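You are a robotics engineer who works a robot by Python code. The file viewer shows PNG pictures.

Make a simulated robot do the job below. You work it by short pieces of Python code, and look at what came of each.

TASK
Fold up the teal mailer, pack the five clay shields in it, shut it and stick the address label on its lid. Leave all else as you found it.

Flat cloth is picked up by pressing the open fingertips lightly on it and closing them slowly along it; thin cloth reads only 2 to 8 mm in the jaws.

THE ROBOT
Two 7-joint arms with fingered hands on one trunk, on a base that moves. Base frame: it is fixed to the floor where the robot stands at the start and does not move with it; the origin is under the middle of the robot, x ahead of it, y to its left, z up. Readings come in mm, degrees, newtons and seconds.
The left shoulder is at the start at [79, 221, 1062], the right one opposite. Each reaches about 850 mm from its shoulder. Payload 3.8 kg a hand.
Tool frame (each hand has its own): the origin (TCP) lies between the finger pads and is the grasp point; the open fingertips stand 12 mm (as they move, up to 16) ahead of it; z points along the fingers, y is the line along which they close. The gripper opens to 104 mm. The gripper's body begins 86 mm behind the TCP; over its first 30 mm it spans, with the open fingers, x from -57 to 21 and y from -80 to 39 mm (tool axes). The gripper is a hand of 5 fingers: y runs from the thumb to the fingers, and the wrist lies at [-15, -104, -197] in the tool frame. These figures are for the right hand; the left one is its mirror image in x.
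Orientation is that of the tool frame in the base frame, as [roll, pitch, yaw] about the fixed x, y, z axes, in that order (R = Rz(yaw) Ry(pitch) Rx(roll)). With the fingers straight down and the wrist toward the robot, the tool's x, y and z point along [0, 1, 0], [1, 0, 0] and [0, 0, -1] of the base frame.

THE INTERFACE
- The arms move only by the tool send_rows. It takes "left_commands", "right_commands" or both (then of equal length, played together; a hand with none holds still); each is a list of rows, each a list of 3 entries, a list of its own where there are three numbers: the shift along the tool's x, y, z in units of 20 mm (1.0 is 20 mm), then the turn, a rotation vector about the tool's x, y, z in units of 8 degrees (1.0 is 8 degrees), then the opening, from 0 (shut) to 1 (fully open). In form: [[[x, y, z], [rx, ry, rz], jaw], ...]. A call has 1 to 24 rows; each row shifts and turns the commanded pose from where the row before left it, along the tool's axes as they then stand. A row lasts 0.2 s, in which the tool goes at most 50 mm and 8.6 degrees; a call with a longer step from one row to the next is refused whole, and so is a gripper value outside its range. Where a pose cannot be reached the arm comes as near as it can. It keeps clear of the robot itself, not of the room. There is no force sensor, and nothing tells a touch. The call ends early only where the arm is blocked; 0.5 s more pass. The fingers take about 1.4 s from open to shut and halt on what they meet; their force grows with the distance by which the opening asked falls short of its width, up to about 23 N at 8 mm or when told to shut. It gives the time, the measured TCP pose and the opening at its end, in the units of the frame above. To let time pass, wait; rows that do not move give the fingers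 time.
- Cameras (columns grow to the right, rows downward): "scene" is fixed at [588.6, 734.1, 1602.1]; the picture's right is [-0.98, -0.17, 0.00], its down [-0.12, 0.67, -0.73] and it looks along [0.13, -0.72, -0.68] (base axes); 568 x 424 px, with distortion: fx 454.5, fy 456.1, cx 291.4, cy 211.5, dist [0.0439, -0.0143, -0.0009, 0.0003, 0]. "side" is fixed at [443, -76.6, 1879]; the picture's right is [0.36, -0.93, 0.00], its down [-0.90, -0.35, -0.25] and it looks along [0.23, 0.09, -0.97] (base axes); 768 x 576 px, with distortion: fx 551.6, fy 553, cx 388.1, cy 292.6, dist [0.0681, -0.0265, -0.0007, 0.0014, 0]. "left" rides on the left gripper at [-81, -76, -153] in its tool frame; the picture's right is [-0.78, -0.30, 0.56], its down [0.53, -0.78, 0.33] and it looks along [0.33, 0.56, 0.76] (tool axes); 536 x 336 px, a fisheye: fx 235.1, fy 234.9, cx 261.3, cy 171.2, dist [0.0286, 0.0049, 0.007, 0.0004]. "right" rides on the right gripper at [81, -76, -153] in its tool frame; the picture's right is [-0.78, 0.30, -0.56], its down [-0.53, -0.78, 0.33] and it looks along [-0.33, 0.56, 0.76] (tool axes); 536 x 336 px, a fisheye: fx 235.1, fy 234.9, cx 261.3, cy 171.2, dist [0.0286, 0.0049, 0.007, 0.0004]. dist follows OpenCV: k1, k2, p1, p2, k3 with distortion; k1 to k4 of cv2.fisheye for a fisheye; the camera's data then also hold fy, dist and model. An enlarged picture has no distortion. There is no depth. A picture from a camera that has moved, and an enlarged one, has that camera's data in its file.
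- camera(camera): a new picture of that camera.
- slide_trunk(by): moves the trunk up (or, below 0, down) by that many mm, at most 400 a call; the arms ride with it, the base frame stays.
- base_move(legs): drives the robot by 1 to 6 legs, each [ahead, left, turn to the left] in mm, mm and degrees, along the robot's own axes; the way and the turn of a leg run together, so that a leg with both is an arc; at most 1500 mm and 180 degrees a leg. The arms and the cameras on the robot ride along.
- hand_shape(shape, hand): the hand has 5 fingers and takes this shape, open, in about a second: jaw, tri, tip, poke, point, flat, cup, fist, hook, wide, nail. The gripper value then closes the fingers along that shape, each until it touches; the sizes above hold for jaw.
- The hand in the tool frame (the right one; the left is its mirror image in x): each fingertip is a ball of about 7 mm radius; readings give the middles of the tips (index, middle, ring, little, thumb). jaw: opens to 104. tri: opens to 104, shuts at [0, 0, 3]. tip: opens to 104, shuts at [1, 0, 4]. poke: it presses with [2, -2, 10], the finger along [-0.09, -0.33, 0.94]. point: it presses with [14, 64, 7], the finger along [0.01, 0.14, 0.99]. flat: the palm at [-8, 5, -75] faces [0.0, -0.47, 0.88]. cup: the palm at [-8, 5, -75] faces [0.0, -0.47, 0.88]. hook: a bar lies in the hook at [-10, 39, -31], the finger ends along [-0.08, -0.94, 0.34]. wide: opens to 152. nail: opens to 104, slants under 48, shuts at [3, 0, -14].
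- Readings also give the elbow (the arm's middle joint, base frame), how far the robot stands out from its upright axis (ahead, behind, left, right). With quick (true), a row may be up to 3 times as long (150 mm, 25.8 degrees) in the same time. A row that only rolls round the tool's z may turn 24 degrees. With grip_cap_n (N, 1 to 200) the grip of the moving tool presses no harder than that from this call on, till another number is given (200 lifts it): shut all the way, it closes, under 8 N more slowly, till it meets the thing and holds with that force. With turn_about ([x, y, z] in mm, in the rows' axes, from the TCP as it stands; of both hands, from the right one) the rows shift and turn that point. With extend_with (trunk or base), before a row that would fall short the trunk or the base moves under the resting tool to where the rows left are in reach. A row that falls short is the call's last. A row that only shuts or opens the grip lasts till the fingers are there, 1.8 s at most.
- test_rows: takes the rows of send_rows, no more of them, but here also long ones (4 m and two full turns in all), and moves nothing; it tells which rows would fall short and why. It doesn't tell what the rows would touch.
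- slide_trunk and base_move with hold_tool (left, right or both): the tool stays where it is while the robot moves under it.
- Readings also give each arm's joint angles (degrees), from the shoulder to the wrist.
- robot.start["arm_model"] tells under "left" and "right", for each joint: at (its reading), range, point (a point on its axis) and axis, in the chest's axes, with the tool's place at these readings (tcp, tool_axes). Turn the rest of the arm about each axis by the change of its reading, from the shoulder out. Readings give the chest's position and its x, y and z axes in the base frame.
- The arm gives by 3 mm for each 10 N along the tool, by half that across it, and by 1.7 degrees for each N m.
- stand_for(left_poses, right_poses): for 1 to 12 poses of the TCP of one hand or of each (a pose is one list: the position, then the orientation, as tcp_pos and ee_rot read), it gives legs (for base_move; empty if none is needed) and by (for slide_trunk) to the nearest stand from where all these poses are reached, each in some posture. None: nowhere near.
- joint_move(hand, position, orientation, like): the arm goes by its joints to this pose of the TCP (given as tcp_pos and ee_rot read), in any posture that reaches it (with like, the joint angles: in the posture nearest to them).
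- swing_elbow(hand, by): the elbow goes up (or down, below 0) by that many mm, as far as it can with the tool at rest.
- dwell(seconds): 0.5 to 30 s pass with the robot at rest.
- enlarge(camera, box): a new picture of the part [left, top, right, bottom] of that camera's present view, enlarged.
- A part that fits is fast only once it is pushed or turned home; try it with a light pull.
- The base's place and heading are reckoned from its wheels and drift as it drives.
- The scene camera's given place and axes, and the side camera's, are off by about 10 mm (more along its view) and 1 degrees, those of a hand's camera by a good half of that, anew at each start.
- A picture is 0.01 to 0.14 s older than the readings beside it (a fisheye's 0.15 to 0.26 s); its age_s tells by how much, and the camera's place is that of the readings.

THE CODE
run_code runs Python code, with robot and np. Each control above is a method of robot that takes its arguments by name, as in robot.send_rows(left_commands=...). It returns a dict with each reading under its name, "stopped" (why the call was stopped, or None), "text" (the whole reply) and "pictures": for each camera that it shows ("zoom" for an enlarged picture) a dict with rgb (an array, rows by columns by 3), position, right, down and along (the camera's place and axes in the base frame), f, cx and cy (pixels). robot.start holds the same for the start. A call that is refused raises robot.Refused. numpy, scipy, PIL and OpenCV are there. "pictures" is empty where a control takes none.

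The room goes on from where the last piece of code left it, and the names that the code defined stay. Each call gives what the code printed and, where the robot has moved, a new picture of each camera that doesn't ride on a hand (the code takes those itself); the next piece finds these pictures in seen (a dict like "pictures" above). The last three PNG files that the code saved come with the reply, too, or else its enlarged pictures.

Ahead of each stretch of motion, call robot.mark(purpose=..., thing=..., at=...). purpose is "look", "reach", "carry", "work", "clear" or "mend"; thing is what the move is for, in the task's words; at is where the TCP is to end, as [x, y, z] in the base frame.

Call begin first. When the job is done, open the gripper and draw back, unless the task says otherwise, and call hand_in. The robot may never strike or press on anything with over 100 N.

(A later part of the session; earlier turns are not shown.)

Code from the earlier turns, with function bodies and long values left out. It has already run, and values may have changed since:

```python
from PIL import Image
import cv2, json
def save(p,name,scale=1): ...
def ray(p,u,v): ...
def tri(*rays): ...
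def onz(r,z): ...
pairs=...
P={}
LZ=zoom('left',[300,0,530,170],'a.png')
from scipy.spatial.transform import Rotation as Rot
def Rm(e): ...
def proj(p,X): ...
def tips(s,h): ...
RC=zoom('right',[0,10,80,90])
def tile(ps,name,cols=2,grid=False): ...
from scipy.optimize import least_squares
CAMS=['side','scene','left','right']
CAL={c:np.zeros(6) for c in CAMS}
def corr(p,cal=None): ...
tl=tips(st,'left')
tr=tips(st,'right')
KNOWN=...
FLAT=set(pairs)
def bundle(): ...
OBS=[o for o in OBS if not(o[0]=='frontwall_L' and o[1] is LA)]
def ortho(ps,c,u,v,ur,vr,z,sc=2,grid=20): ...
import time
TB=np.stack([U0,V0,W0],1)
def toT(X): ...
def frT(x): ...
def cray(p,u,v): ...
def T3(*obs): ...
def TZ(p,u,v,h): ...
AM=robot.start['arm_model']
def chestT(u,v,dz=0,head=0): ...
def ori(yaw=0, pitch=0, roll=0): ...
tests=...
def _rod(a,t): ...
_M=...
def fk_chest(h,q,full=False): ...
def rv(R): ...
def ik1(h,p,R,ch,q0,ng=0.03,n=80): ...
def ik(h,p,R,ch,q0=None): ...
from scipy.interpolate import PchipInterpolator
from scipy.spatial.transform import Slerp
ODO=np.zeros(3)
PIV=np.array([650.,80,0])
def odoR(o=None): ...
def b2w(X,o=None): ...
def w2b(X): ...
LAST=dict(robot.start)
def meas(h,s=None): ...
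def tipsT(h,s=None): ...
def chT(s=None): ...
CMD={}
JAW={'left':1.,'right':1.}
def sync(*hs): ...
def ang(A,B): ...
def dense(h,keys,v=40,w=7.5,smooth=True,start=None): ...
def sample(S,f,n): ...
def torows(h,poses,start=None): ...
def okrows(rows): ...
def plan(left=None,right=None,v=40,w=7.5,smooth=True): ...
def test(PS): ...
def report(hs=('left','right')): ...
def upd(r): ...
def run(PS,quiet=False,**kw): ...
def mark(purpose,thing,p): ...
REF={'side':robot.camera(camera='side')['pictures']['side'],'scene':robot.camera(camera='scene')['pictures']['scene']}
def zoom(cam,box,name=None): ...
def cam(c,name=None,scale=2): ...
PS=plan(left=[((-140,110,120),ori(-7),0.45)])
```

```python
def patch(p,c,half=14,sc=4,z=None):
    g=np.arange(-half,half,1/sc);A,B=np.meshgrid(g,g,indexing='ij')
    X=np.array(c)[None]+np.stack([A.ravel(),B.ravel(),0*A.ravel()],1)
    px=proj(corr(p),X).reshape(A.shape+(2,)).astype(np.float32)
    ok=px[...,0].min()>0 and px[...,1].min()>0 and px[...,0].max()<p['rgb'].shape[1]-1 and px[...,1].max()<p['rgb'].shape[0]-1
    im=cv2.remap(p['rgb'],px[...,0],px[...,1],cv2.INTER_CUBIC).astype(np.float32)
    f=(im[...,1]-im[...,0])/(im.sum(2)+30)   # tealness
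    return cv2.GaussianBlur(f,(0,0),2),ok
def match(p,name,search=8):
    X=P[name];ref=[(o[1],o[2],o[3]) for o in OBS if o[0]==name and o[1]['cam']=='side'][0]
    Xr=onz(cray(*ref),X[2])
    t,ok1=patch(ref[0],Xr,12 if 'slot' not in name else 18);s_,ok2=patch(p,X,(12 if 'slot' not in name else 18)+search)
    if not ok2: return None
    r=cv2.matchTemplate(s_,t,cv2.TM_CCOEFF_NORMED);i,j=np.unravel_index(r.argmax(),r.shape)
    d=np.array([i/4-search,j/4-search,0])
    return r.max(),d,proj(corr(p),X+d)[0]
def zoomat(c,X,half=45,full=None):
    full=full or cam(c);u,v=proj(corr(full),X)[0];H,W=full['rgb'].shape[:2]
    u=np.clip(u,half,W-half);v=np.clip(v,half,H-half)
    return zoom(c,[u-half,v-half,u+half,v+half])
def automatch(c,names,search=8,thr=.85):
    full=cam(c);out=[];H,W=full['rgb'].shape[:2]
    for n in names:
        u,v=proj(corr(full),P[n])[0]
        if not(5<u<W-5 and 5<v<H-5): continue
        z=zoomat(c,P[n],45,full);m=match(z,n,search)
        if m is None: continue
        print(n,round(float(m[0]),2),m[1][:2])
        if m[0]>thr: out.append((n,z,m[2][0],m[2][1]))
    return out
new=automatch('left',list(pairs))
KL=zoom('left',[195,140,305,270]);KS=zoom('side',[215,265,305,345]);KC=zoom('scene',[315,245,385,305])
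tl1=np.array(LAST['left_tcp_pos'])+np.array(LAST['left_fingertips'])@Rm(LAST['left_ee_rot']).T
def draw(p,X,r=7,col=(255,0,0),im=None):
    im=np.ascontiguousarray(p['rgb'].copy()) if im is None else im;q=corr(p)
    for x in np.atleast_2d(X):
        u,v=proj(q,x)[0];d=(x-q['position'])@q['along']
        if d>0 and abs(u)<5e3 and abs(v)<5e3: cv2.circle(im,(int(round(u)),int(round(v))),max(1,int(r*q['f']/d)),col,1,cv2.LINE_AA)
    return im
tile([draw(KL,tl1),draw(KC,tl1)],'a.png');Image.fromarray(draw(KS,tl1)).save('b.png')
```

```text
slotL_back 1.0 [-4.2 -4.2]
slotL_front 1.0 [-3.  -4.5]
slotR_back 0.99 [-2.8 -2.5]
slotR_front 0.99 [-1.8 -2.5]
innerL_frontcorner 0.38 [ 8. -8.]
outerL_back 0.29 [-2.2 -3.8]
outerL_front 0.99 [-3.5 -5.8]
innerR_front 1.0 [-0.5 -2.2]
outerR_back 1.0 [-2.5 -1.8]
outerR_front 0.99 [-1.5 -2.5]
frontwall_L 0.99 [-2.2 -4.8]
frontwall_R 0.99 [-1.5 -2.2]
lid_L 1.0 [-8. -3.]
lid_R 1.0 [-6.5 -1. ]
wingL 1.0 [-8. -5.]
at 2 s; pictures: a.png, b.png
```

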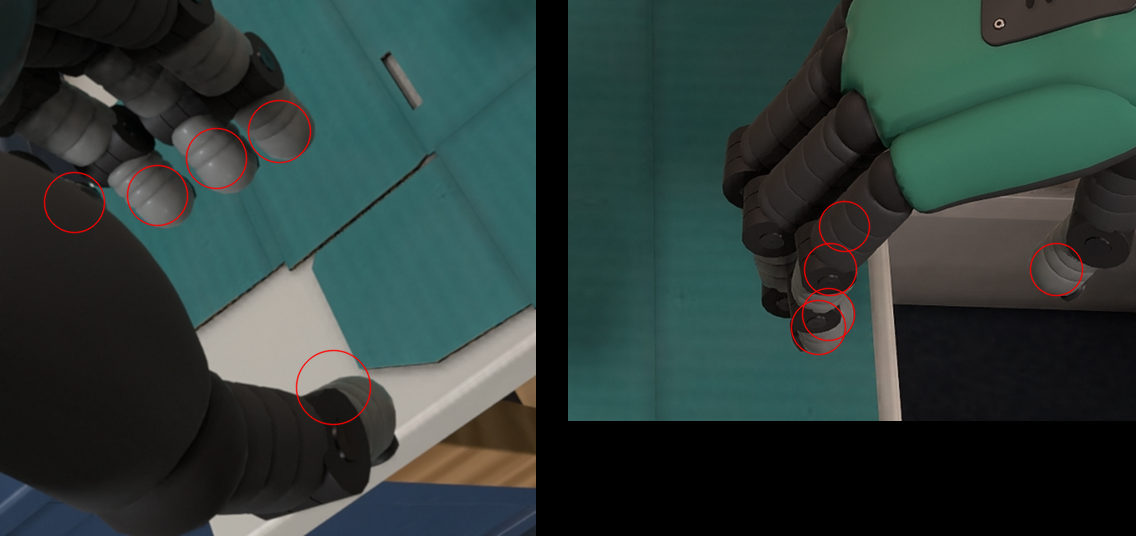

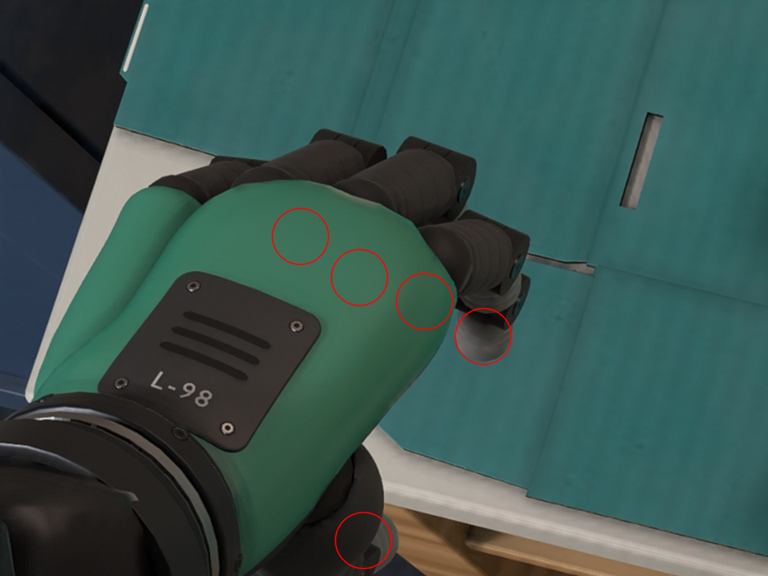

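```python
OBS+=new
KNOWN+=[(tl1[0],KL,282,131,.6),(tl1[1],KL,227,163,.6),(tl1[2],KL,162,196,.6),(tl1[4],KL,358,414,.8),(tl1[4],KC,1056-568,271,1),(tl1[0],KS,484,334,1)]
s=bundle()
def resid():
    for X,p,u,v,sg in KNOWN:
        q=corr(p);d=(X-q['position'])@q['along'];print(p['cam'],np.round((proj(q,X)[0]-[u,v])*d/p['f'],1),end='; ')
    print()
    for n,p,u,v in OBS:
        q=corr(p);d=(P[n]-q['position'])@q['along'];e=(proj(q,P[n])[0]-[u,v])*d/p['f']
        if np.abs(e).max()>1: print(n,p['cam'],np.round(e,1),end='; ')
resid()
print();print({k:np.round(toT(P[k]),1).tolist() for k in P})
```

```text
z 796.981263488974 +- 1.0445495808627312 cost 51.28208205696801
side [2.4, -0.63, -1.71, 0.17, 0.91, 0.34]
scene [-5.62, 2.74, -4.24, 0.12, 0.38, 0.42]
left [4.14, 7.98, 5.31, -0.48, -0.47, 0.35]
right [3.79, 3.48, -4.62, -0.09, 0.29, -0.03]
side [-1.8  1.8]; side [-1.4  1.1]; side [ 0.  -2.4]; side [-2.7  0. ]; scene [-0.5 -0.2]; scene [0.7 0.3]; left [ 2.  -0.8]; left [2.4 0.6]; right [ 0.  -1.4]; right [-1.4 -1.7]; left [1.3 0.1]; left [-0.7 -0.9]; left [0.7 0.1]; left [-2.3 -4.6]; scene [ 1.3 -2.3]; side [-1.3  0.6]; 
innerL_frontcorner left [2.2 0.8]; outerL_front left [ 1.7 -0.1]; wingL left [-1.  -1.1]; wingR left [-2.8 -0. ]; lid_L right [-4.6 -1.9]; 
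{'slotL_back': [37.5, 100.9, -2.9], 'slotL_front': [-33.0, 101.0, -3.0], 'slotR_back': [36.7, -104.4, -3.0], 'slotR_front': [-33.9, -104.0, -2.9], 'innerL_frontcorner': [-58.7, 246.9, -2.9], 'outerL_back': [70.6, 176.0, -3.0], 'outerL_front': [-66.1, 176.2, -3.2], 'innerR_back': [62.3, -250.9, -3.0], 'innerR_front': [-60.1, -250.7, -2.8], 'outerR_back': [69.5, -179.4, -3.0], 'outerR_front': [-67.2, -179.3, -3.0], 'frontwall_L': [-132.2, 105.4, -3.0], 'frontwall_R': [-132.7, -108.2, -3.2], 'lid_L': [267.5, 95.5, -3.1], 'lid_R': [267.2, -100.6, -3.2], 'wingL': [240.6, 153.6, -3.2], 'wingR': [239.1, -158.7, -3.0]}
at 2 s; pictures: none, as the robot has not moved
```

```python
OBS=[o for o in OBS if not(o[0]=='lid_L' and o[1] is RC) and not (o[0] in('wingR','wingL') and o[1] is LZ)]
KNOWN=[(X,p,u,v,(3.0 if any(np.allclose(X,t[4]) for t in (tl,tr,tl1)) else 1.5)) for X,p,u,v,sg in KNOWN]
s=bundle();resid()
print();print({k:np.round(toT(P[k]),1).tolist() for k in P})
mark('reach','teal mailer',(-48,205,120))
r=upd(robot.base_move(legs=[[106,32,7.1]]));print(r['text'])
sync();report()
```

```text
z 796.1498670622215 +- 1.2808125928114327 cost 28.38009666152675
side [1.82, 0.78, -1.94, 0.26, 0.93, 0.4]
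scene [-7.75, 3.95, -5.55, 0.15, 0.45, 0.43]
left [3.82, 8.45, 6.1, -0.43, -0.49, 0.39]
right [2.71, 3.75, -6.8, -0.18, 0.49, 0.05]
side [-1.5  2.5]; side [-1.   1.8]; side [ 0.7 -2.7]; side [-2.3 -0.3]; scene [-0.2 -0.4]; scene [0.7 0.1]; left [ 2.3 -1.2]; left [2.9 0.7]; right [ 1. -3.]; right [-1.2 -2.2]; left [ 1.6 -0.2]; left [-0.4 -1.1]; left [ 0.9 -0.1]; left [-1.9 -4.7]; scene [ 2.  -3.4]; side [-0.9  1. ]; 
innerL_frontcorner left [1.7 0.8]; outerL_front left [ 1.2 -0.1]; 
{'slotL_back': [38.3, 101.5, -3.8], 'slotL_front': [-32.4, 101.6, -3.8], 'slotR_back': [37.3, -104.1, -3.8], 'slotR_front': [-33.5, -103.6, -3.7], 'innerL_frontcorner': [-57.8, 247.8, -3.7], 'outerL_back': [71.6, 176.7, -3.8], 'outerL_front': [-65.3, 177.0, -4.0], 'innerR_back': [62.8, -251.0, -3.8], 'innerR_front': [-59.8, -250.4, -3.7], 'outerR_back': [70.2, -179.2, -3.9], 'outerR_front': [-66.9, -178.9, -3.8], 'frontwall_L': [-131.6, 106.2, -3.9], 'frontwall_R': [-132.4, -107.6, -4.0], 'lid_L': [268.6, 96.3, -3.8], 'lid_R': [268.3, -100.5, -4.0], 'wingL': [242.0, 154.0, -4.0], 'wingR': [240.4, -158.7, -3.9]}
t: 4.2
left_tcp_pos: [624.4, 286.0, 919.8]
left_ee_rot: [-179.9, 0.0, 97.1]
left_finger_gap: 47.4
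left_shape: jaw
left_fingertips: [[-5.9, 30.2, 3.6], [11.0, 30.2, 2.7], [27.4, 30.6, 0.5], [41.5, 33.2, -11.4], [-0.7, -31.3, 3.1]]
left_joint angles: [-21.5, 134.8, 37.1, 118.6, 81.3, -49.0, 70.7]
left_elbow: [273.1, 477.8, 1228.3]
right_tcp_pos: [669.0, -213.1, 1076.3]
right_ee_rot: [-179.9, 0.0, 97.2]
right_finger_gap: 103.4
right_shape: jaw
right_fingertips: [[6.2, 58.2, 3.1], [-10.5, 59.3, 3.8], [-28.1, 58.5, 0.2], [-43.0, 56.7, -19.4], [-0.1, -59.6, 1.9]]
right_joint angles: [3.7, 118.3, 31.2, 106.4, 103.8, -66.7, 31.8]
right_elbow: [293.6, -412.7, 1206.7]
trunk travel left (down, up): [-151.0, 305.0]
robot x, y, heading: [107.4, 41.2, 7.2]
stands out: [613.0, 374.0, 495.0, 548.0]
chest position: [145.8, 44.3, 1073.7]
chest axes: [[0.9625, 0.1223, -0.2422], [-0.1261, 0.992, -0.0003], [0.2402, 0.0308, 0.9702]]
left tcp [-49.1 206.2 119.8] err [0. 0. 0.] rot err [0. 0. 0.] gap 47.4 q [-22. 135.  37. 119.  81. -49.  71.] elbow [-374.  440.  428.]
   tips [[-19.0, 200.3, 116.1], [-18.9, 217.2, 117.0], [-18.5, 233.6, 119.2], [-15.9, 247.7, 131.1], [-80.4, 205.5, 116.8]]
right tcp [ -66.9 -294.6  276.3] err [0. 0. 0.] rot err [0. 0. 0.] gap 103.4 q [  4. 118.  31. 106. 104. -67.  32.] elbow [-464. -446.  407.]
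   tips [[-8.7, -288.3, 273.1], [-7.6, -305.0, 272.4], [-8.4, -322.6, 276.0], [-10.1, -337.5, 295.6], [-126.5, -294.8, 274.5]]
at 4 s; pictures: scene, side
```

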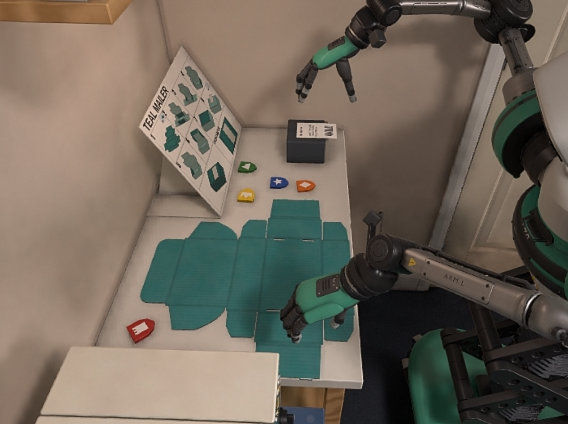

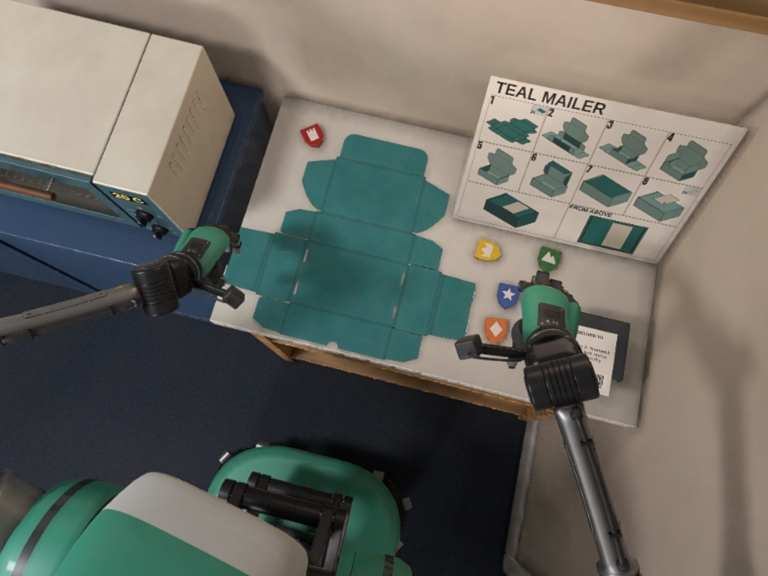

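```python
STAND=1;ODOS={0:np.zeros(3),1:np.zeros(3)}
def tag(z,c):
    z['cam']=c
    if c in('left','right'): z['stand']=STAND
    return z
def zoom(cam_,box,name=None):
    z=tag(robot.enlarge(camera=cam_,box=[int(round(b)) for b in box])['pictures']['zoom'],cam_)
    if name: save(z,name)
    return z
def cam(c,name=None,scale=2):
    z=tag(robot.camera(camera=c)['pictures'][c],c)
    if name: save(z,name,scale)
    return z
def corr(p,cal=None,odos=None):
    c=(cal or CAL)[p['cam']]
    if '_A' not in p:
        A=np.stack([p['right'],p['down'],p['along']],1).astype(float);U,_,Vt=np.linalg.svd(A);p['_A']=U@Vt
    A=p['_A'];A2=A@cv2.Rodrigues(np.radians(c[3:]))[0];pos=np.array(p['position'])+A@c[:3]
    if p.get('stand',0):
        o=(odos or ODOS)[p['stand']];pos=b2w(pos,o);A2=odoR(o)@A2
    q=dict(p);q['position']=pos;q['right'],q['down'],q['along']=A2.T
    return q
def tipsB(h): return np.array(LAST[h+'_tcp_pos'])+np.array(LAST[h+'_fingertips'])@Rm(LAST[h+'_ee_rot']).T
n1=automatch('left',list(pairs),search=12);n2=automatch('right',list(pairs),search=12)
K2=zoom('scene',[285,45,375,115]);tr2=tipsB('right');K3=zoom('scene',[270,285,360,350]);tl2=tipsB('left')
tile([draw(K2,tr2),draw(K3,tl2)],'a.png')
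mark('reach','teal mailer',(-12,0,45))
run(plan(left=[((-22,90,85),ori(0),.45),((-12,0,45),ori(0),.45)]))
n3=automatch('left',list(pairs),search=12)
L2=cam('left','b.png')
```

```text
slotL_back 1.0 [-0.2  6.2]
slotL_front 1.0 [0.2 5.8]
slotR_back 0.98 [-0.2  8. ]
innerL_frontcorner 0.98 [-0.2  5.2]
outerL_back 1.0 [-0.5  6. ]
outerL_front 1.0 [0.2 5. ]
outerR_back 1.0 [-1.5  9.5]
frontwall_L 0.98 [1.  5.5]
lid_L 1.0 [-4.8  6.8]
wingL 1.0 [-3.8  5.5]
slotL_back 0.98 [3.  2.5]
slotL_front 0.98 [3.2 2.5]
slotR_back 1.0 [3.2 2.8]
slotR_front 0.99 [3.2 3. ]
outerL_back 0.99 [2.2 1.5]
innerR_back 1.0 [3.  2.8]
innerR_front 1.0 [3. 3.]
outerR_back 1.0 [3. 3.]
outerR_front 1.0 [2.8 3.2]
frontwall_R 0.98 [3.5 3. ]
lid_L 1.0 [2.2 2. ]
lid_R 1.0 [2.5 2.5]
wingL 1.0 [2.2 2. ]
wingR 1.0 [3. 3.]
left tcp [-20.4  69.1  77.3] err [-8.4 69.1 32.3] rot err [-0.   0.   0.1] gap 47.7 q [-65. 147.  80. 105.  61. -74.  78.] elbow [-262.  382.  302.]
   tips [[9.9, 63.3, 73.7], [9.8, 80.2, 74.6], [10.2, 96.6, 76.8], [12.8, 110.7, 88.7], [-51.7, 68.4, 74.2]]
slotL_back 0.93 [0.  6.2]
slotL_front 0.46 [-1.  6.]
slotR_back 0.99 [1.5 2. ]
slotR_front 1.0 [0. 2.]
innerL_frontcorner 0.91 [-1.2  9.8]
outerL_back 0.52 [3.  3.2]
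outerL_front 1.0 [-1.   7.2]
innerR_back 1.0 [ 1.8 -1.5]
outerR_back 1.0 [1.5 1. ]
lid_L 1.0 [6. 6.]
lid_R 1.0 [5.5 2. ]
wingL 1.0 [5.5 7.5]
at 6 s; pictures: scene, side, a.png, b.png
```

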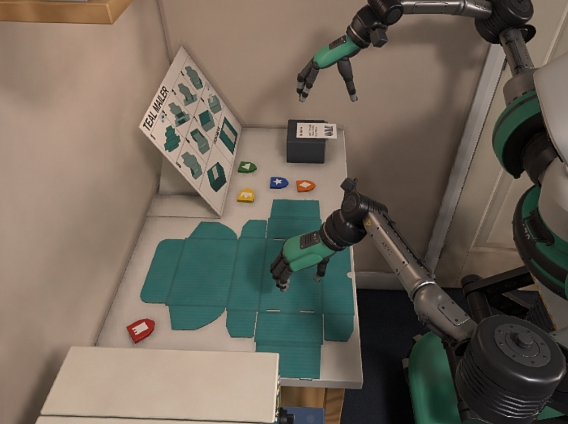

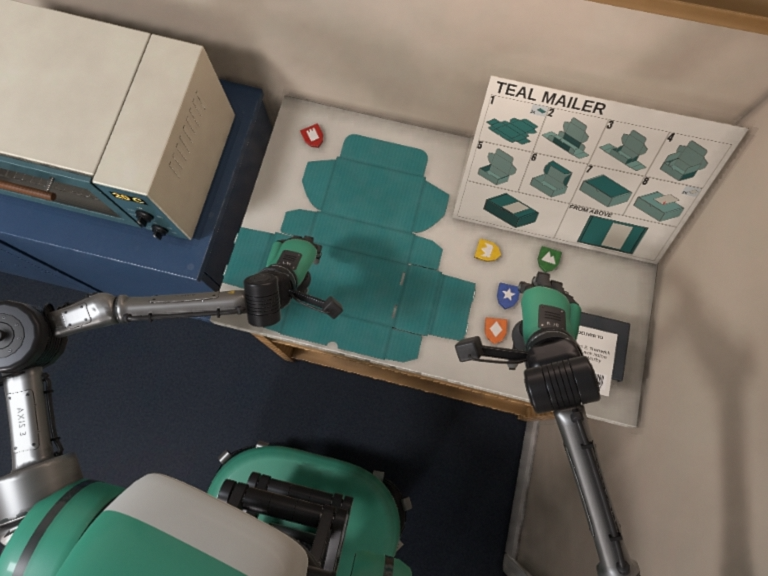

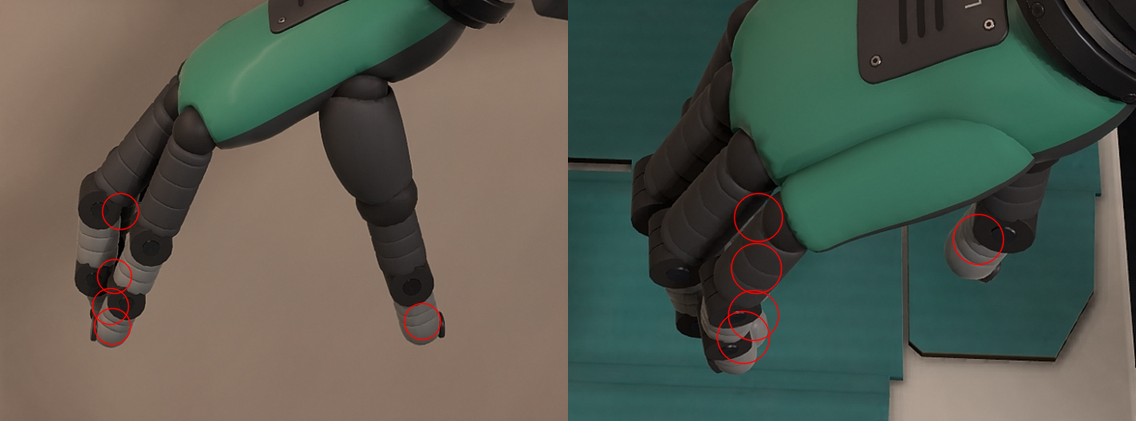

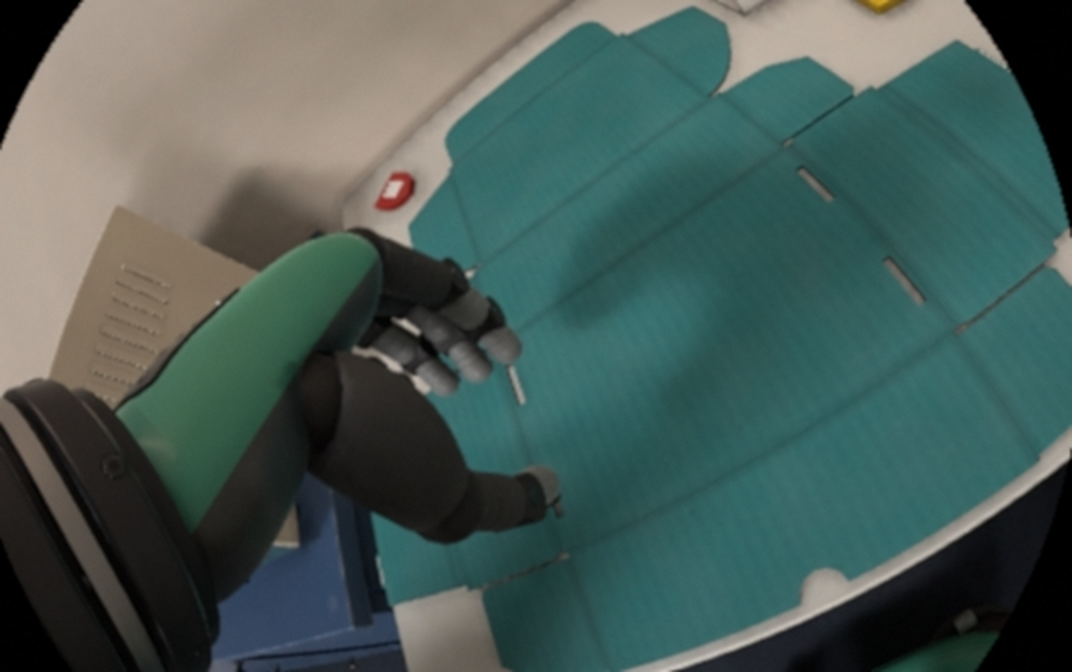

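```python
print(LAST['text'][:700])
sync('left')
ch=chT()
q0=np.array(LAST['left_joint angles'])
def fkT(h,q,ch=None):
    cp,cR=ch or chT();p,R,pts,_=fk_chest(h,q,True);return cp+cR@p,cR@R,cp+pts@cR.T
qg,e,pts,mg=ik('left',(-12,0,70),ori(0),ch,[88,23,-79,93,41,-81,69]);print(qg,e,pts[3],mg)
for t in np.linspace(0,1,11):
    p,R,pts=fkT('left',q0+(qg-q0)*t);print(round(t,1),np.round(p),np.round(pts[3]),np.round(pts[5]))
r=robot.test_rows(left_commands=torows('left',[(np.array([-12,0,45.]),ori(0),.45)]));print(r['text'])
```

```text
t: 5.8
left_tcp_pos: [670.0, 153.6, 877.3]
left_ee_rot: [-180.0, 0.0, 97.2]
left_finger_gap: 47.7
left_shape: jaw
left_fingertips: [[-5.9, 30.2, 3.6], [11.0, 30.2, 2.7], [27.4, 30.6, 0.5], [41.5, 33.2, -11.4], [-0.7, -31.3, 3.1]]
left_joint angles: [-65.3, 146.8, 80.1, 105.0, 61.3, -73.5, 78.0]
left_elbow: [391.6, 433.7, 1102.5]
left hand out of reach, approached as far as the arm can: row 5 (row 5: joint 1, 2 at its end (1 is at the shoulder); short by 24.0 mm and 0.0 degrees)
right_tcp_pos: [667.8, -212.6, 1077.2]
right_ee_rot: [-180.0, 0.0, 97.2]
right_finger_gap: 103.4
right_shape: jaw
right_fingertips: [[6.2, 58.2, 3.1], [-10.5, 59.3, 3.8], [-28.1, 58.5, 0.2], [-43.0, 56.7, -19.4], [-0.
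[103.7  20.9 -88.7  95.3  54.  -81.6  76.7] (np.float64(2.391691492634157e-13), np.float64(0.0)) [-233.3  322.8  260.4] 33.36144536450074
0.0 [-19.  69.  76.] [-260.  382.  305.] [-124.   84.  273.]
0.1 [ 29. 249. 121.] [-314.  437.  353.] [-92. 199. 303.]
0.2 [ 15. 414. 160.] [-380.  484.  367.] [-96. 322. 330.]
0.3 [-34. 532. 155.] [-442.  517.  345.] [-126.  428.  330.]
0.4 [-78. 581. 103.] [-481.  535.  294.] [-154.  494.  294.]
0.5 [-85. 555.  33.] [-485.  536.  231.] [-157.  505.  239.]
0.6 [-57. 464. -18.] [-452.  519.  175.] [-129.  459.  193.]
0.7 [-17. 334. -28.] [-394.  486.  146.] [-89. 366. 181.]
0.8 [  6. 195.  -2.] [-325.  440.  152.] [-65. 244. 204.]
0.9 [ 2. 76. 37.] [-267.  384.  193.] [-76. 120. 242.]
1.0 [-12.  -0.  70.] [-233.  323.  260.] [-116.   15.  267.]
left hand would fall short: row 1 (row 1: joint 1, 2 at its end (1 is at the shoulder); short by 76.0 mm and 0.0 degrees; another posture of the arm reaches the last pose; with extend_with the robot looks for a place from which the rows are in reach)
left fingertips at the last pose, as now bent (base frame): [[717.0, 85.0, 840.0], [715.0, 102.0, 841.0], [714.0, 118.0, 844.0], [714.0, 133.0, 856.0], [655.0, 83.0, 841.0]]
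at 6 s; pictures: scene, side
```

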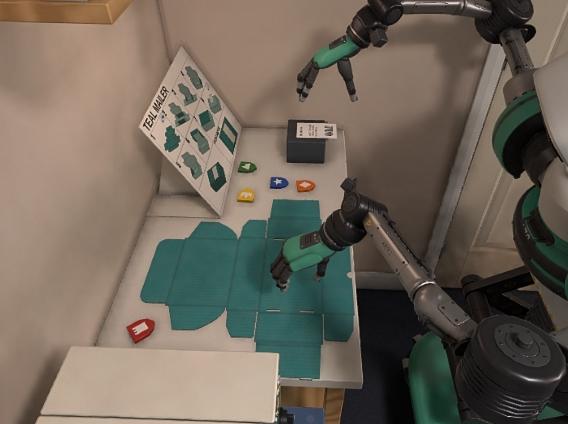

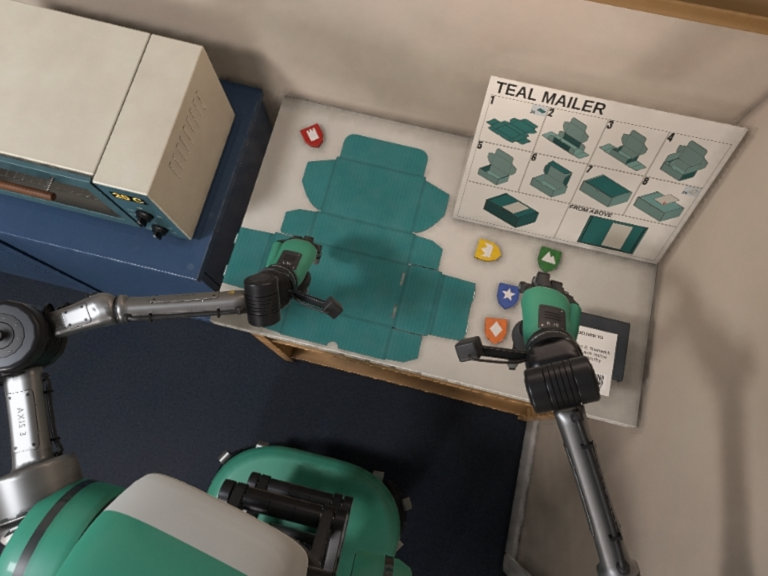

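```python
OBS+=[o for o in n1+n2+n3 if not(o in n3 and o[0] in('slotL_back','innerL_frontcorner'))] if False else n1+n2+[o for o in n3 if o[0] not in('slotL_back','innerL_frontcorner')]
KNOWN=[k if len(k)==6 else k+(0,) for k in KNOWN]
KNOWN+=[(tr2[0],K2,113,330,1.5,1),(tr2[4],K2,421,325,3,1),(tl2[0],K3,738-568,353,2,1),(tl2[4],K3,968-568,256,3,1)]
def bundle():
    global ODO
    names=sorted(set(o[0] for o in OBS));ns=len(ODOS)-1
    x0=np.concatenate([np.concatenate([CAL[c] for c in CAMS]),[800]]+[ODOS[i+1] for i in range(ns)]+[P[n] for n in names])
    k0=25+3*ns
    def un(x): return {c:x[6*i:6*i+6] for i,c in enumerate(CAMS)},x[24],{0:np.zeros(3),**{i+1:x[25+3*i:28+3*i] for i in range(ns)}},{n:x[k0+3*i:k0+3+3*i] for i,n in enumerate(names)}
    def f(x):
        cal,z,od,pts=un(x);res=[];cache={}
        def C(p):
            if id(p) not in cache: cache[id(p)]=corr(p,cal,od)
            return cache[id(p)]
        for n,p,u,v in OBS:
            q=C(p);d=(pts[n]-q['position'])@q['along']
            sg=0.5 if p['cam'] in('side','scene') else 0.8+0.002*d
            res+=list((proj(q,pts[n])[0]-[u,v])/np.hypot(1.0,sg*p['f']/d))
        for X,p,u,v,s,k in KNOWN:
            X=b2w(X,od[k]);q=C(p);d=(X-q['position'])@q['along']
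            res+=list((proj(q,X)[0]-[u,v])*d/p['f']/s)
        for n in names:
            if n in FLAT: res.append((pts[n][2]-z)/0.4)
        for c in CAMS:
            k=1 if c in('side','scene') else .55
            res+=list(cal[c][:3]/(np.array([7,7,12])*k))+list(cal[c][3:]/(.7*k))
        for i in range(ns): res+=list((od[i+1]-od[i])/[6,6,1])
        if ZFIX is not None: res.append((z-ZFIX)/.4)
        return np.array(res)
    s=least_squares(f,x0,loss='soft_l1',max_nfev=25)
    cal,z,od,pts=un(s.x);CAL.update(cal);P.update(pts);ODOS.update(od);ODO=ODOS[STAND]
    print('z',z,'cost',s.cost,'odo',{k:np.round(v,2).tolist() for k,v in od.items()})
    for c in CAMS: print(c,np.round(cal[c],2).tolist())
    return s
ZFIX=None
def resid():
    for X,p,u,v,sg,k in KNOWN:
        X=b2w(X,ODOS[k]);q=corr(p);d=(X-q['position'])@q['along'];print(p['cam'],np.round((proj(q,X)[0]-[u,v])*d/p['f'],1),end='; ')
    print()
    for n,p,u,v in OBS:
        q=corr(p);d=(P[n]-q['position'])@q['along'];e=(proj(q,P[n])[0]-[u,v])*d/p['f']
        if np.abs(e).max()>1.3: print(n,p['cam'],p.get('stand'),np.round(e,1),end='; ')
t0=time.time();s=bundle();resid();print(time.time()-t0)
print({k:np.round(toT(P[k]),1).tolist() for k in P})
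```

```text
z 800.0971291206046 cost 80.10218299280271 odo {0: [0.0, 0.0, 0.0], 1: [-2.33, -3.38, 0.04]}
side [-1.74, -1.57, -2.49, 0.1, 1.09, 0.32]
scene [-0.99, 1.91, -2.97, 0.17, 0.21, 0.47]
left [3.38, 8.46, 6.04, -0.25, -0.23, 0.19]
right [3.25, 2.49, -10.64, -0.3, 0.49, -0.0]
side [-1.   1.4]; side [-0.5  0.8]; side [ 1.1 -2.9]; side [-1.8 -0.3]; scene [-1.8  0.9]; scene [-0.4  1.2]; left [ 1.9 -0.6]; left [2.4 1.2]; right [ 0.9 -4.1]; right [-1.8 -1.2]; left [1.2 0.4]; left [-0.9 -0.6]; left [0.3 0.4]; left [-2.4 -4.1]; scene [-0.3 -0.6]; side [-0.2  0.2]; scene [ 0.  -1.1]; scene [ 0.6 -1.6]; scene [  5.4 -37.5]; scene [ 2.8 -4.2]; 
innerL_frontcorner left None [3.  1.2]; outerL_front left None [2.7 0. ]; slotR_front right None [1.6 0.1]; innerR_back right None [1.9 0.1]; slotL_back left None [-1.9  0.5]; slotL_front left None [-1.7  1.1]; outerL_front left None [-2.1  1.2]; lid_L left None [-2.1 -0.2]; wingL left None [-2.5 -0. ]; slotL_back left 1 [ 1.7 -2.5]; slotL_front left 1 [ 1.7 -1.4]; slotR_back left 1 [ 5.1 -4.3]; outerL_back left 1 [ 0.8 -2.6]; outerR_back left 1 [ 5.9 -5.9]; frontwall_L left 1 [2.5 0.1]; lid_L left 1 [ 0.6 -6.2]; wingL left 1 [-0.4 -4.9]; slotR_back left 1 [-1.7  0.7]; slotR_front left 1 [-2.  -0.3]; innerR_back left 1 [-4.9  3.1]; outerR_back left 1 [-3.   1.5]; lid_R left 1 [-0.6  1.8]; 8.550830364227295
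{'slotL_back': [35.8, 100.9, 0.2], 'slotL_front': [-34.6, 101.0, 0.2], 'slotR_back': [35.4, -103.9, 0.1], 'slotR_front': [-35.2, -103.7, 0.2], 'innerL_frontcorner': [-60.6, 246.2, 0.2], 'outerL_back': [68.8, 175.6, 0.1], 'outerL_front': [-67.7, 175.7, 0.1], 'innerR_back': [60.8, -251.1, 0.2], 'innerR_front': [-61.2, -249.9, 0.1], 'outerR_back': [68.4, -178.6, -0.0], 'outerR_front': [-68.5, -178.2, 0.1], 'frontwall_L': [-133.1, 105.4, 0.1], 'frontwall_R': [-133.8, -107.2, 0.1], 'lid_L': [265.1, 95.5, 0.1], 'lid_R': [265.4, -100.7, 0.1], 'wingL': [238.4, 153.0, -0.1], 'wingR': [237.7, -158.3, 0.1]}
at 6 s; pictures: none, as the robot has not moved
```

```python
KNOWN=[k for k in KNOWN if not(k[1] is K3 and k[2]==170)]
def gkey(p): return (p['cam'],)+tuple(np.round(np.array(p['position'])/8).astype(int)) if p['cam'] in('left','right') else None
def bundle():
    global ODO,GN
    names=sorted(set(o[0] for o in OBS));ns=len(ODOS)-1
    G=sorted(set(gkey(o[1]) for o in OBS)-{None})
    x0=np.concatenate([np.concatenate([CAL[c] for c in CAMS]),[800]]+[ODOS[i+1] for i in range(ns)]+[P[n] for n in names]+[np.zeros(6*len(G))])
    k0=25+3*ns;k1=k0+3*len(names)
    def un(x): return {c:x[6*i:6*i+6] for i,c in enumerate(CAMS)},x[24],{0:np.zeros(3),**{i+1:x[25+3*i:28+3*i] for i in range(ns)}},{n:x[k0+3*i:k0+3+3*i] for i,n in enumerate(names)},{g:x[k1+6*i:k1+6*i+6] for i,g in enumerate(G)}
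    def pin(q,X):
        d=X-q['position'];z=d@q['along'];return np.array([q['f']*(d@q['right'])/z+q['cx'],q['f']*(d@q['down'])/z+q['cy']]),z
    def f(x):
        cal,z,od,pts,gn=un(x);res=[];cache={}
        def C(p,noise=True):
            g=gkey(p) if noise else None
            if (id(p),noise) not in cache: cache[id(p),noise]=corr(p,{p['cam']:cal[p['cam']]+(gn[g] if g in gn else 0)},od)
            return cache[id(p),noise]
        for n,p,u,v in OBS:
            px,d=pin(C(p),pts[n]);res+=list((px-[u,v])/np.hypot(1.0,0.5*p['f']/d))
        for X,p,u,v,s,k in KNOWN:
            px,d=pin(C(p,False),b2w(X,od[k]));res+=list((px-[u,v])*d/p['f']/s)
        for n in names:
            if n in FLAT: res.append((pts[n][2]-z)/0.4)
        for c in CAMS:
            k=1 if c in('side','scene') else .55
            res+=list(cal[c][:3]/(np.array([7,7,12])*k))+list(cal[c][3:]/(.7*k))
        for i in range(ns): res+=list((od[i+1]-od[i])/[6,6,1])
        for g in G: res+=list(gn[g]/[1.2,1.2,1.2,.25,.25,.25])
        if ZFIX is not None: res.append((z-ZFIX)/.4)
        return np.array(res)
    s=least_squares(f,x0,loss='soft_l1',max_nfev=25)
    cal,z,od,pts,GN=un(s.x);CAL.update(cal);P.update(pts);ODOS.update(od);ODO=ODOS[STAND]
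    print('z',z,'cost',s.cost,'odo',{k:np.round(v,2).tolist() for k,v in od.items()})
    for c in CAMS: print(c,np.round(cal[c],2).tolist())
    for g in G: print(g[0],np.array(g[1:])*8,np.round(GN[g],2).tolist())
    return s
s=bundle();print({k:np.round(toT(P[k]),1).tolist() for k in P})
sync()
from scipy.optimize import minimize
ch=chT()
def seg(h,qa,qb,n=9): return [fkT(h,qa+(qb-qa)*t,ch) for t in np.linspace(0,1,n)]
def linedev(ps):
    a,b=ps[0],ps[-1];d=b-a;t=np.clip((ps-a)@d/(d@d),0,1);return np.linalg.norm(ps-(a+t[:,None]*d),axis=1).max(),min(a[2],b[2])-ps[:,2].min()
qg=ik('left',(-12,0,90),ori(0),ch,[88,23,-79,93,41,-81,69])[0]
def cost(x):
    qm=np.r_[x[0],88,x[1:]];c=0
    for qa,qb in((q0,qm),(qm,qg)):
        S_=seg('left',qa,qb);ps=np.array([s[0] for s in S_]);dv,sk=linedev(ps)
        c+=np.linalg.norm(np.diff(ps,axis=0),axis=1).sum()+3*sum(ang(a[1],b[1]) for a,b in zip(S_[:-1],S_[1:]))+5*max(0,dv-120)+10*max(0,sk-20)
        for p in ps: c+=10*max(0,70-p[2])+10*max(0,min(p[1]-190,p[0]+190))
    return c+20*max(0,qm[3]-138)
o=minimize(cost,[15,-5,130,65,-70,70],method='Powell');qm=np.r_[o.x[0],88,o.x[1:]];print(qm,o.fun,qg)
for qa,qb in((q0,qm),(qm,qg)):
    S_=seg('left',qa,qb,6);print(linedev(np.array([s[0] for s in S_])))
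    for p,R,pts in S_: print(np.round(p),np.round(R[:,2],2),np.round(pts[3]),np.round(pts[5]))
```

```text
z 802.0827511158155 cost 25.974916343259256 odo {0: [0.0, 0.0, 0.0], 1: [-2.01, -2.08, 0.01]}
side [3.38, 0.49, 1.21, 0.22, 0.75, 0.2]
scene [-1.25, 1.95, -1.15, 0.16, 0.23, 0.31]
left [4.63, 7.52, 3.06, -0.44, -0.43, 0.08]
right [2.6, 2.57, -9.66, 0.0, 0.32, -0.06]
left [ 416  384 1144] [1.23, 0.1, -0.05, -0.24, 0.08, -0.17]
left [ 472   96 1072] [-2.13, 0.57, -0.07, -0.06, -0.15, 0.12]
left [ 560  200 1072] [0.01, 0.29, -2.68, 0.35, -0.06, 0.03]
left [ 608   64 1032] [-0.13, -0.41, 3.6, -0.13, -0.13, 0.02]
right [ 448 -240 1232] [-0.33, -0.2, 0.11, -0.01, 0.12, 0.02]
right [ 584 -136 1232] [0.63, 1.12, -0.54, -0.06, 0.01, -0.03]
{'slotL_back': [34.7, 101.8, 2.2], 'slotL_front': [-35.4, 101.5, 2.3], 'slotR_back': [34.7, -102.1, 2.1], 'slotR_front': [-35.5, -101.8, 2.3], 'innerL_frontcorner': [-61.4, 246.4, 2.2], 'outerL_back': [67.5, 176.5, 2.2], 'outerL_front': [-68.4, 176.0, 1.9], 'innerR_back': [60.3, -248.0, 2.2], 'innerR_front': [-61.1, -247.6, 2.1], 'outerR_back': [67.5, -176.4, 2.0], 'outerR_front': [-68.5, -176.5, 2.1], 'frontwall_L': [-133.6, 105.7, 2.0], 'frontwall_R': [-133.6, -106.1, 1.9], 'lid_L': [263.1, 97.5, 2.1], 'lid_R': [263.5, -97.7, 2.0], 'wingL': [236.4, 154.6, 2.0], 'wingR': [236.2, -155.5, 2.1]}
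[-22.9  88.   52.8 174.3  67.9 -82.9  83.6] 1835.4847266781971 [106.7  21.  -88.8  94.8  56.9 -81.9  75.8]
(np.float64(69.96207514782778), np.float64(0.0))
[-21.  67.  76.] [ 0.  0. -1.] [-262.  380.  305.] [-126.   82.  273.]
[-62. 129.  94.] [ 0.   0.1 -1. ] [-302.  431.  328.] [-170.  132.  290.]
[-117.  175.  103.] [ 0.   0.1 -1. ] [-352.  473.  337.] [-225.  172.  298.]
[-181.  198.  104.] [ 0.   0.1 -1. ] [-405.  506.  328.] [-289.  199.  300.]
[-251.  199.  100.] [ 0. -0. -1.] [-456.  528.  302.] [-358.  213.  296.]
[-321.  179.   95.] [ 0.  -0.1 -1. ] [-497.  537.  261.] [-430.  215.  287.]
(np.float64(88.81815493960553), np.float64(0.0))
[-321.  179.   95.] [ 0.  -0.1 -1. ] [-497.  537.  261.] [-430.  215.  287.]
[-231.  204.  118.] [ 0.1 -0.3 -0.9] [-506.  529.  192.] [-346.  262.  300.]
[-159.  184.  117.] [ 0.  -0.6 -0.8] [-454.  499.  131.] [-265.  280.  288.]
[-105.  104.  108.] [-0.1 -0.6 -0.8] [-365.  450.  120.] [-187.  223.  279.]
[-72.  16.  94.] [-0.2 -0.4 -0.9] [-279.  388.  174.] [-140.  111.  284.]
[-12.  -0.  90.] [-0.  0. -1.] [-236.  322.  275.] [-116.   15.  287.]
at 6 s; pictures: none, as the robot has not moved
```

```python
HANDPTS=np.array([[0,0,12],[-24,50,0],[58,50,0],[0,-50,0],[-24,39,-86],[58,39,-100],[15,-104,-197],[-100,-76,-153]])
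def cost(x,verbose=False):
    qm=np.r_[x[0],88,x[1:]];c=0
    for qa,qb in((q0,qm),(qm,qg)):
        S_=seg('left',qa,qb);ps=np.array([s[0] for s in S_]);dv,sk=linedev(ps)
        c+=np.linalg.norm(np.diff(ps,axis=0),axis=1).sum()+3*sum(ang(a[1],b[1]) for a,b in zip(S_[:-1],S_[1:]))+5*max(0,dv-140)+10*max(0,sk-20)
        for p,R,_ in S_:
            X=p+HANDPTS@R.T
            c+=10*max(0,55-X[:,2].min())+10*np.maximum(0,np.minimum(np.minimum(X[:,1]-270,X[:,0]+120),290-X[:,2])).max()
    return c
o=minimize(cost,[15,10,130,65,-70,70],method='L-BFGS-B',bounds=[(-50,120),(-130,130),(20,138),(-150,150),(-105,105),(-160,160)],options={'eps':.3});qm=np.r_[o.x[0],88,o.x[1:]];print(qm,o.fun,qg)
for qa,qb in((q0,qm),(qm,qg)):
    S_=seg('left',qa,qb,6);print(linedev(np.array([s[0] for s in S_])))
    for p,R,pts in S_: print(np.round(p),np.round(R[:,2],2),np.round(pts[3]),np.round(pts[5]))
```

```text
[  3.8  88.   19.4 137.4 113.2 -24.2  29. ] 1081.9473162578333 [106.7  21.  -88.8  94.8  56.9 -81.9  75.8]
(np.float64(95.00505758604214), np.float64(0.0))
[-21.  67.  76.] [ 0.  0. -1.] [-262.  380.  305.] [-126.   82.  273.]
[-34. 137.  95.] [-0.  0. -1.] [-309.  431.  345.] [-131.  159.  296.]
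[-61. 182. 114.] [-0.1 -0.1 -1. ] [-367.  475.  360.] [-151.  231.  313.]
[-94. 191. 138.] [-0.1 -0.3 -0.9] [-425.  508.  348.] [-184.  286.  319.]
[-125.  168.  174.] [-0.  -0.6 -0.8] [-470.  529.  310.] [-219.  316.  313.]
[-158.  127.  231.] [ 0.  -0.8 -0.6] [-492.  536.  256.] [-250.  318.  302.]
(np.float64(58.74767588062647), np.float64(1.2980850458148154))
[-158.  127.  231.] [ 0.  -0.8 -0.6] [-492.  536.  256.] [-250.  318.  302.]
[-112.  162.  201.] [ 0.  -0.8 -0.6] [-476.  525.  189.] [-214.  347.  276.]
[-81. 128. 160.] [-0.1 -0.8 -0.6] [-419.  494.  146.] [-165.  314.  253.]
[-67.  54. 121.] [-0.2 -0.7 -0.7] [-341.  447.  146.] [-122.  225.  254.]
[-55.  -2.  89.] [-0.2 -0.4 -0.9] [-272.  387.  193.] [-108.  113.  273.]
[-12.  -0.  90.] [-0.  0. -1.] [-236.  322.  275.] [-116.   15.  287.]
at 6 s; pictures: none, as the robot has not moved
```

```python
def jmove(h,p,R,like=None):
    Rb=odoR().T@TB@R
    kw={} if like is None else {'like':[float(x) for x in like]}
    r=upd(robot.joint_move(hand=h,position=w2b(frT(p)).tolist(),orientation=Rot.from_matrix(Rb).as_euler('xyz',degrees=True).tolist(),**kw))
    CMD[h]=(np.array(p,float),R);report((h,));return r
qm[1]=86
p,R,_=fkT('left',qm)
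mark('mend','teal mailer',(-12,0,90))
r=jmove('left',p,R,qm)
if LAST['left_joint angles'][1]<92:
    r=jmove('left',(-12,0,90),ori(0),[96,22,-84,95,47,-82,73])
print(r['text'][:100])
```

```text
left tcp [-158.2  128.1  235.4] err [-0.8 -0.1  0.4] rot err [ 0.   0.1 -0. ] gap 47.7 q [  6.  86.  17. 137. 113. -24.  29.] elbow [-495.  535.  250.]
   tips [[-133.5, 115.0, 248.7], [-126.2, 124.7, 236.9], [-118.8, 135.1, 226.4], [-110.6, 151.7, 224.0], [-186.6, 132.5, 222.6]]
left tcp [-12.7  -0.4  91.4] err [-0.7 -0.4  1.4] rot err [0.2 0.1 0.4] gap 47.7 q [ 97.  20. -78.  94.  49. -88.  71.] elbow [-238.  317.  238.]
   tips [[17.6, -6.1, 87.7], [17.5, 10.8, 88.7], [17.8, 27.2, 90.9], [20.3, 41.2, 102.9], [-44.0, -1.3, 88.4]]
t: 12.0
left_tcp_pos: [688.3, 87.6, 891.4]
left_ee_rot: [-179.9, -0.2, 97.5]
left_finger_gap: 47.7
l
at 12 s; pictures: scene, side
```

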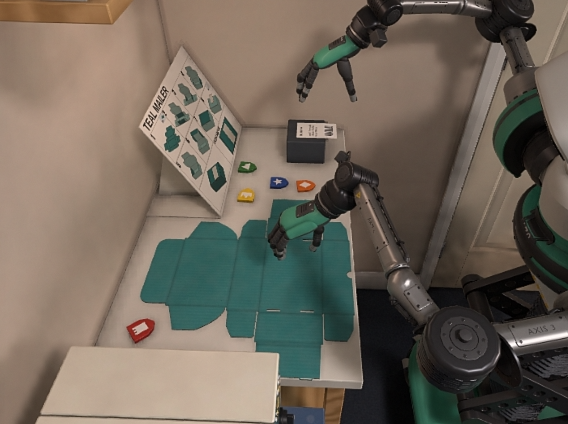

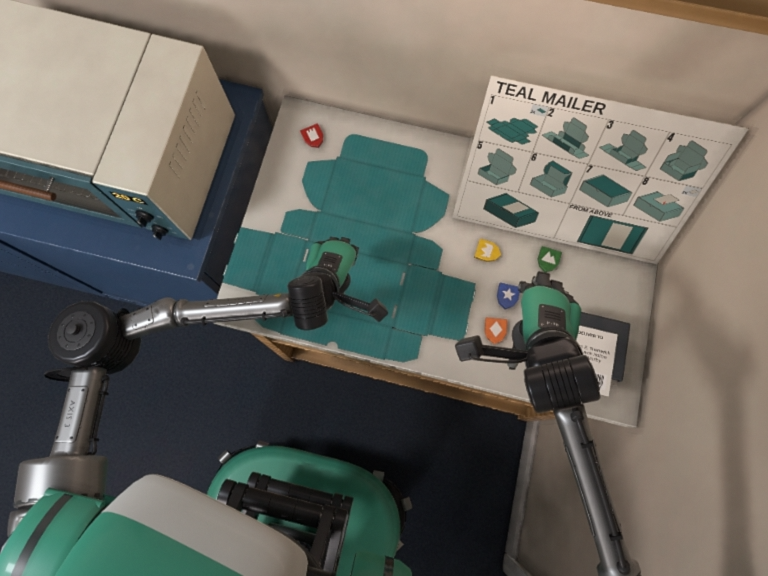

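```python
n4=automatch('left',list(pairs),search=10)
mark('reach','teal mailer',(60,-290,70))
r=upd(robot.hand_shape(shape='flat',hand='right'));print(LAST['right_fingertips'],LAST['right_finger_gap'])
FA=zoom('scene',[270,0,400,110]);FB=zoom('side',[450,225,630,405])
X=b2w(tipsB('right'))
Image.fromarray(draw(FA,X)).save('a.png');Image.fromarray(draw(FB,X)).save('b.png');cam('right','c.png');
```

```text
slotL_back 0.23 [0.5 1.5]
slotL_front 0.7 [-10.    1.5]
slotR_back 0.99 [-0.2  1.2]
slotR_front 1.0 [-0.5  1. ]
innerL_frontcorner 0.92 [-2.2  5.2]
outerL_back 0.46 [5.8 1.5]
outerL_front 1.0 [-1.8  3. ]
innerR_back 1.0 [-0.5  1.8]
outerR_back 1.0 [-0.8  1.2]
outerR_front 1.0 [-0.5  1. ]
frontwall_R 0.98 [-0.5  0.5]
lid_L 1.0 [0.8 3.2]
lid_R 1.0 [-0.8  1.8]
wingL 0.7 [3.5 9. ]
wingR 1.0 [-0.5  2. ]
[[11.2, 93.6, -22.2], [-10.8, 103.6, -17.2], [-32.0, 94.1, -21.1], [-52.8, 72.5, -31.6], [48.2, 52.3, -46.0]] 0.2
at 13 s; pictures: scene, side, a.png, b.png, c.png
```

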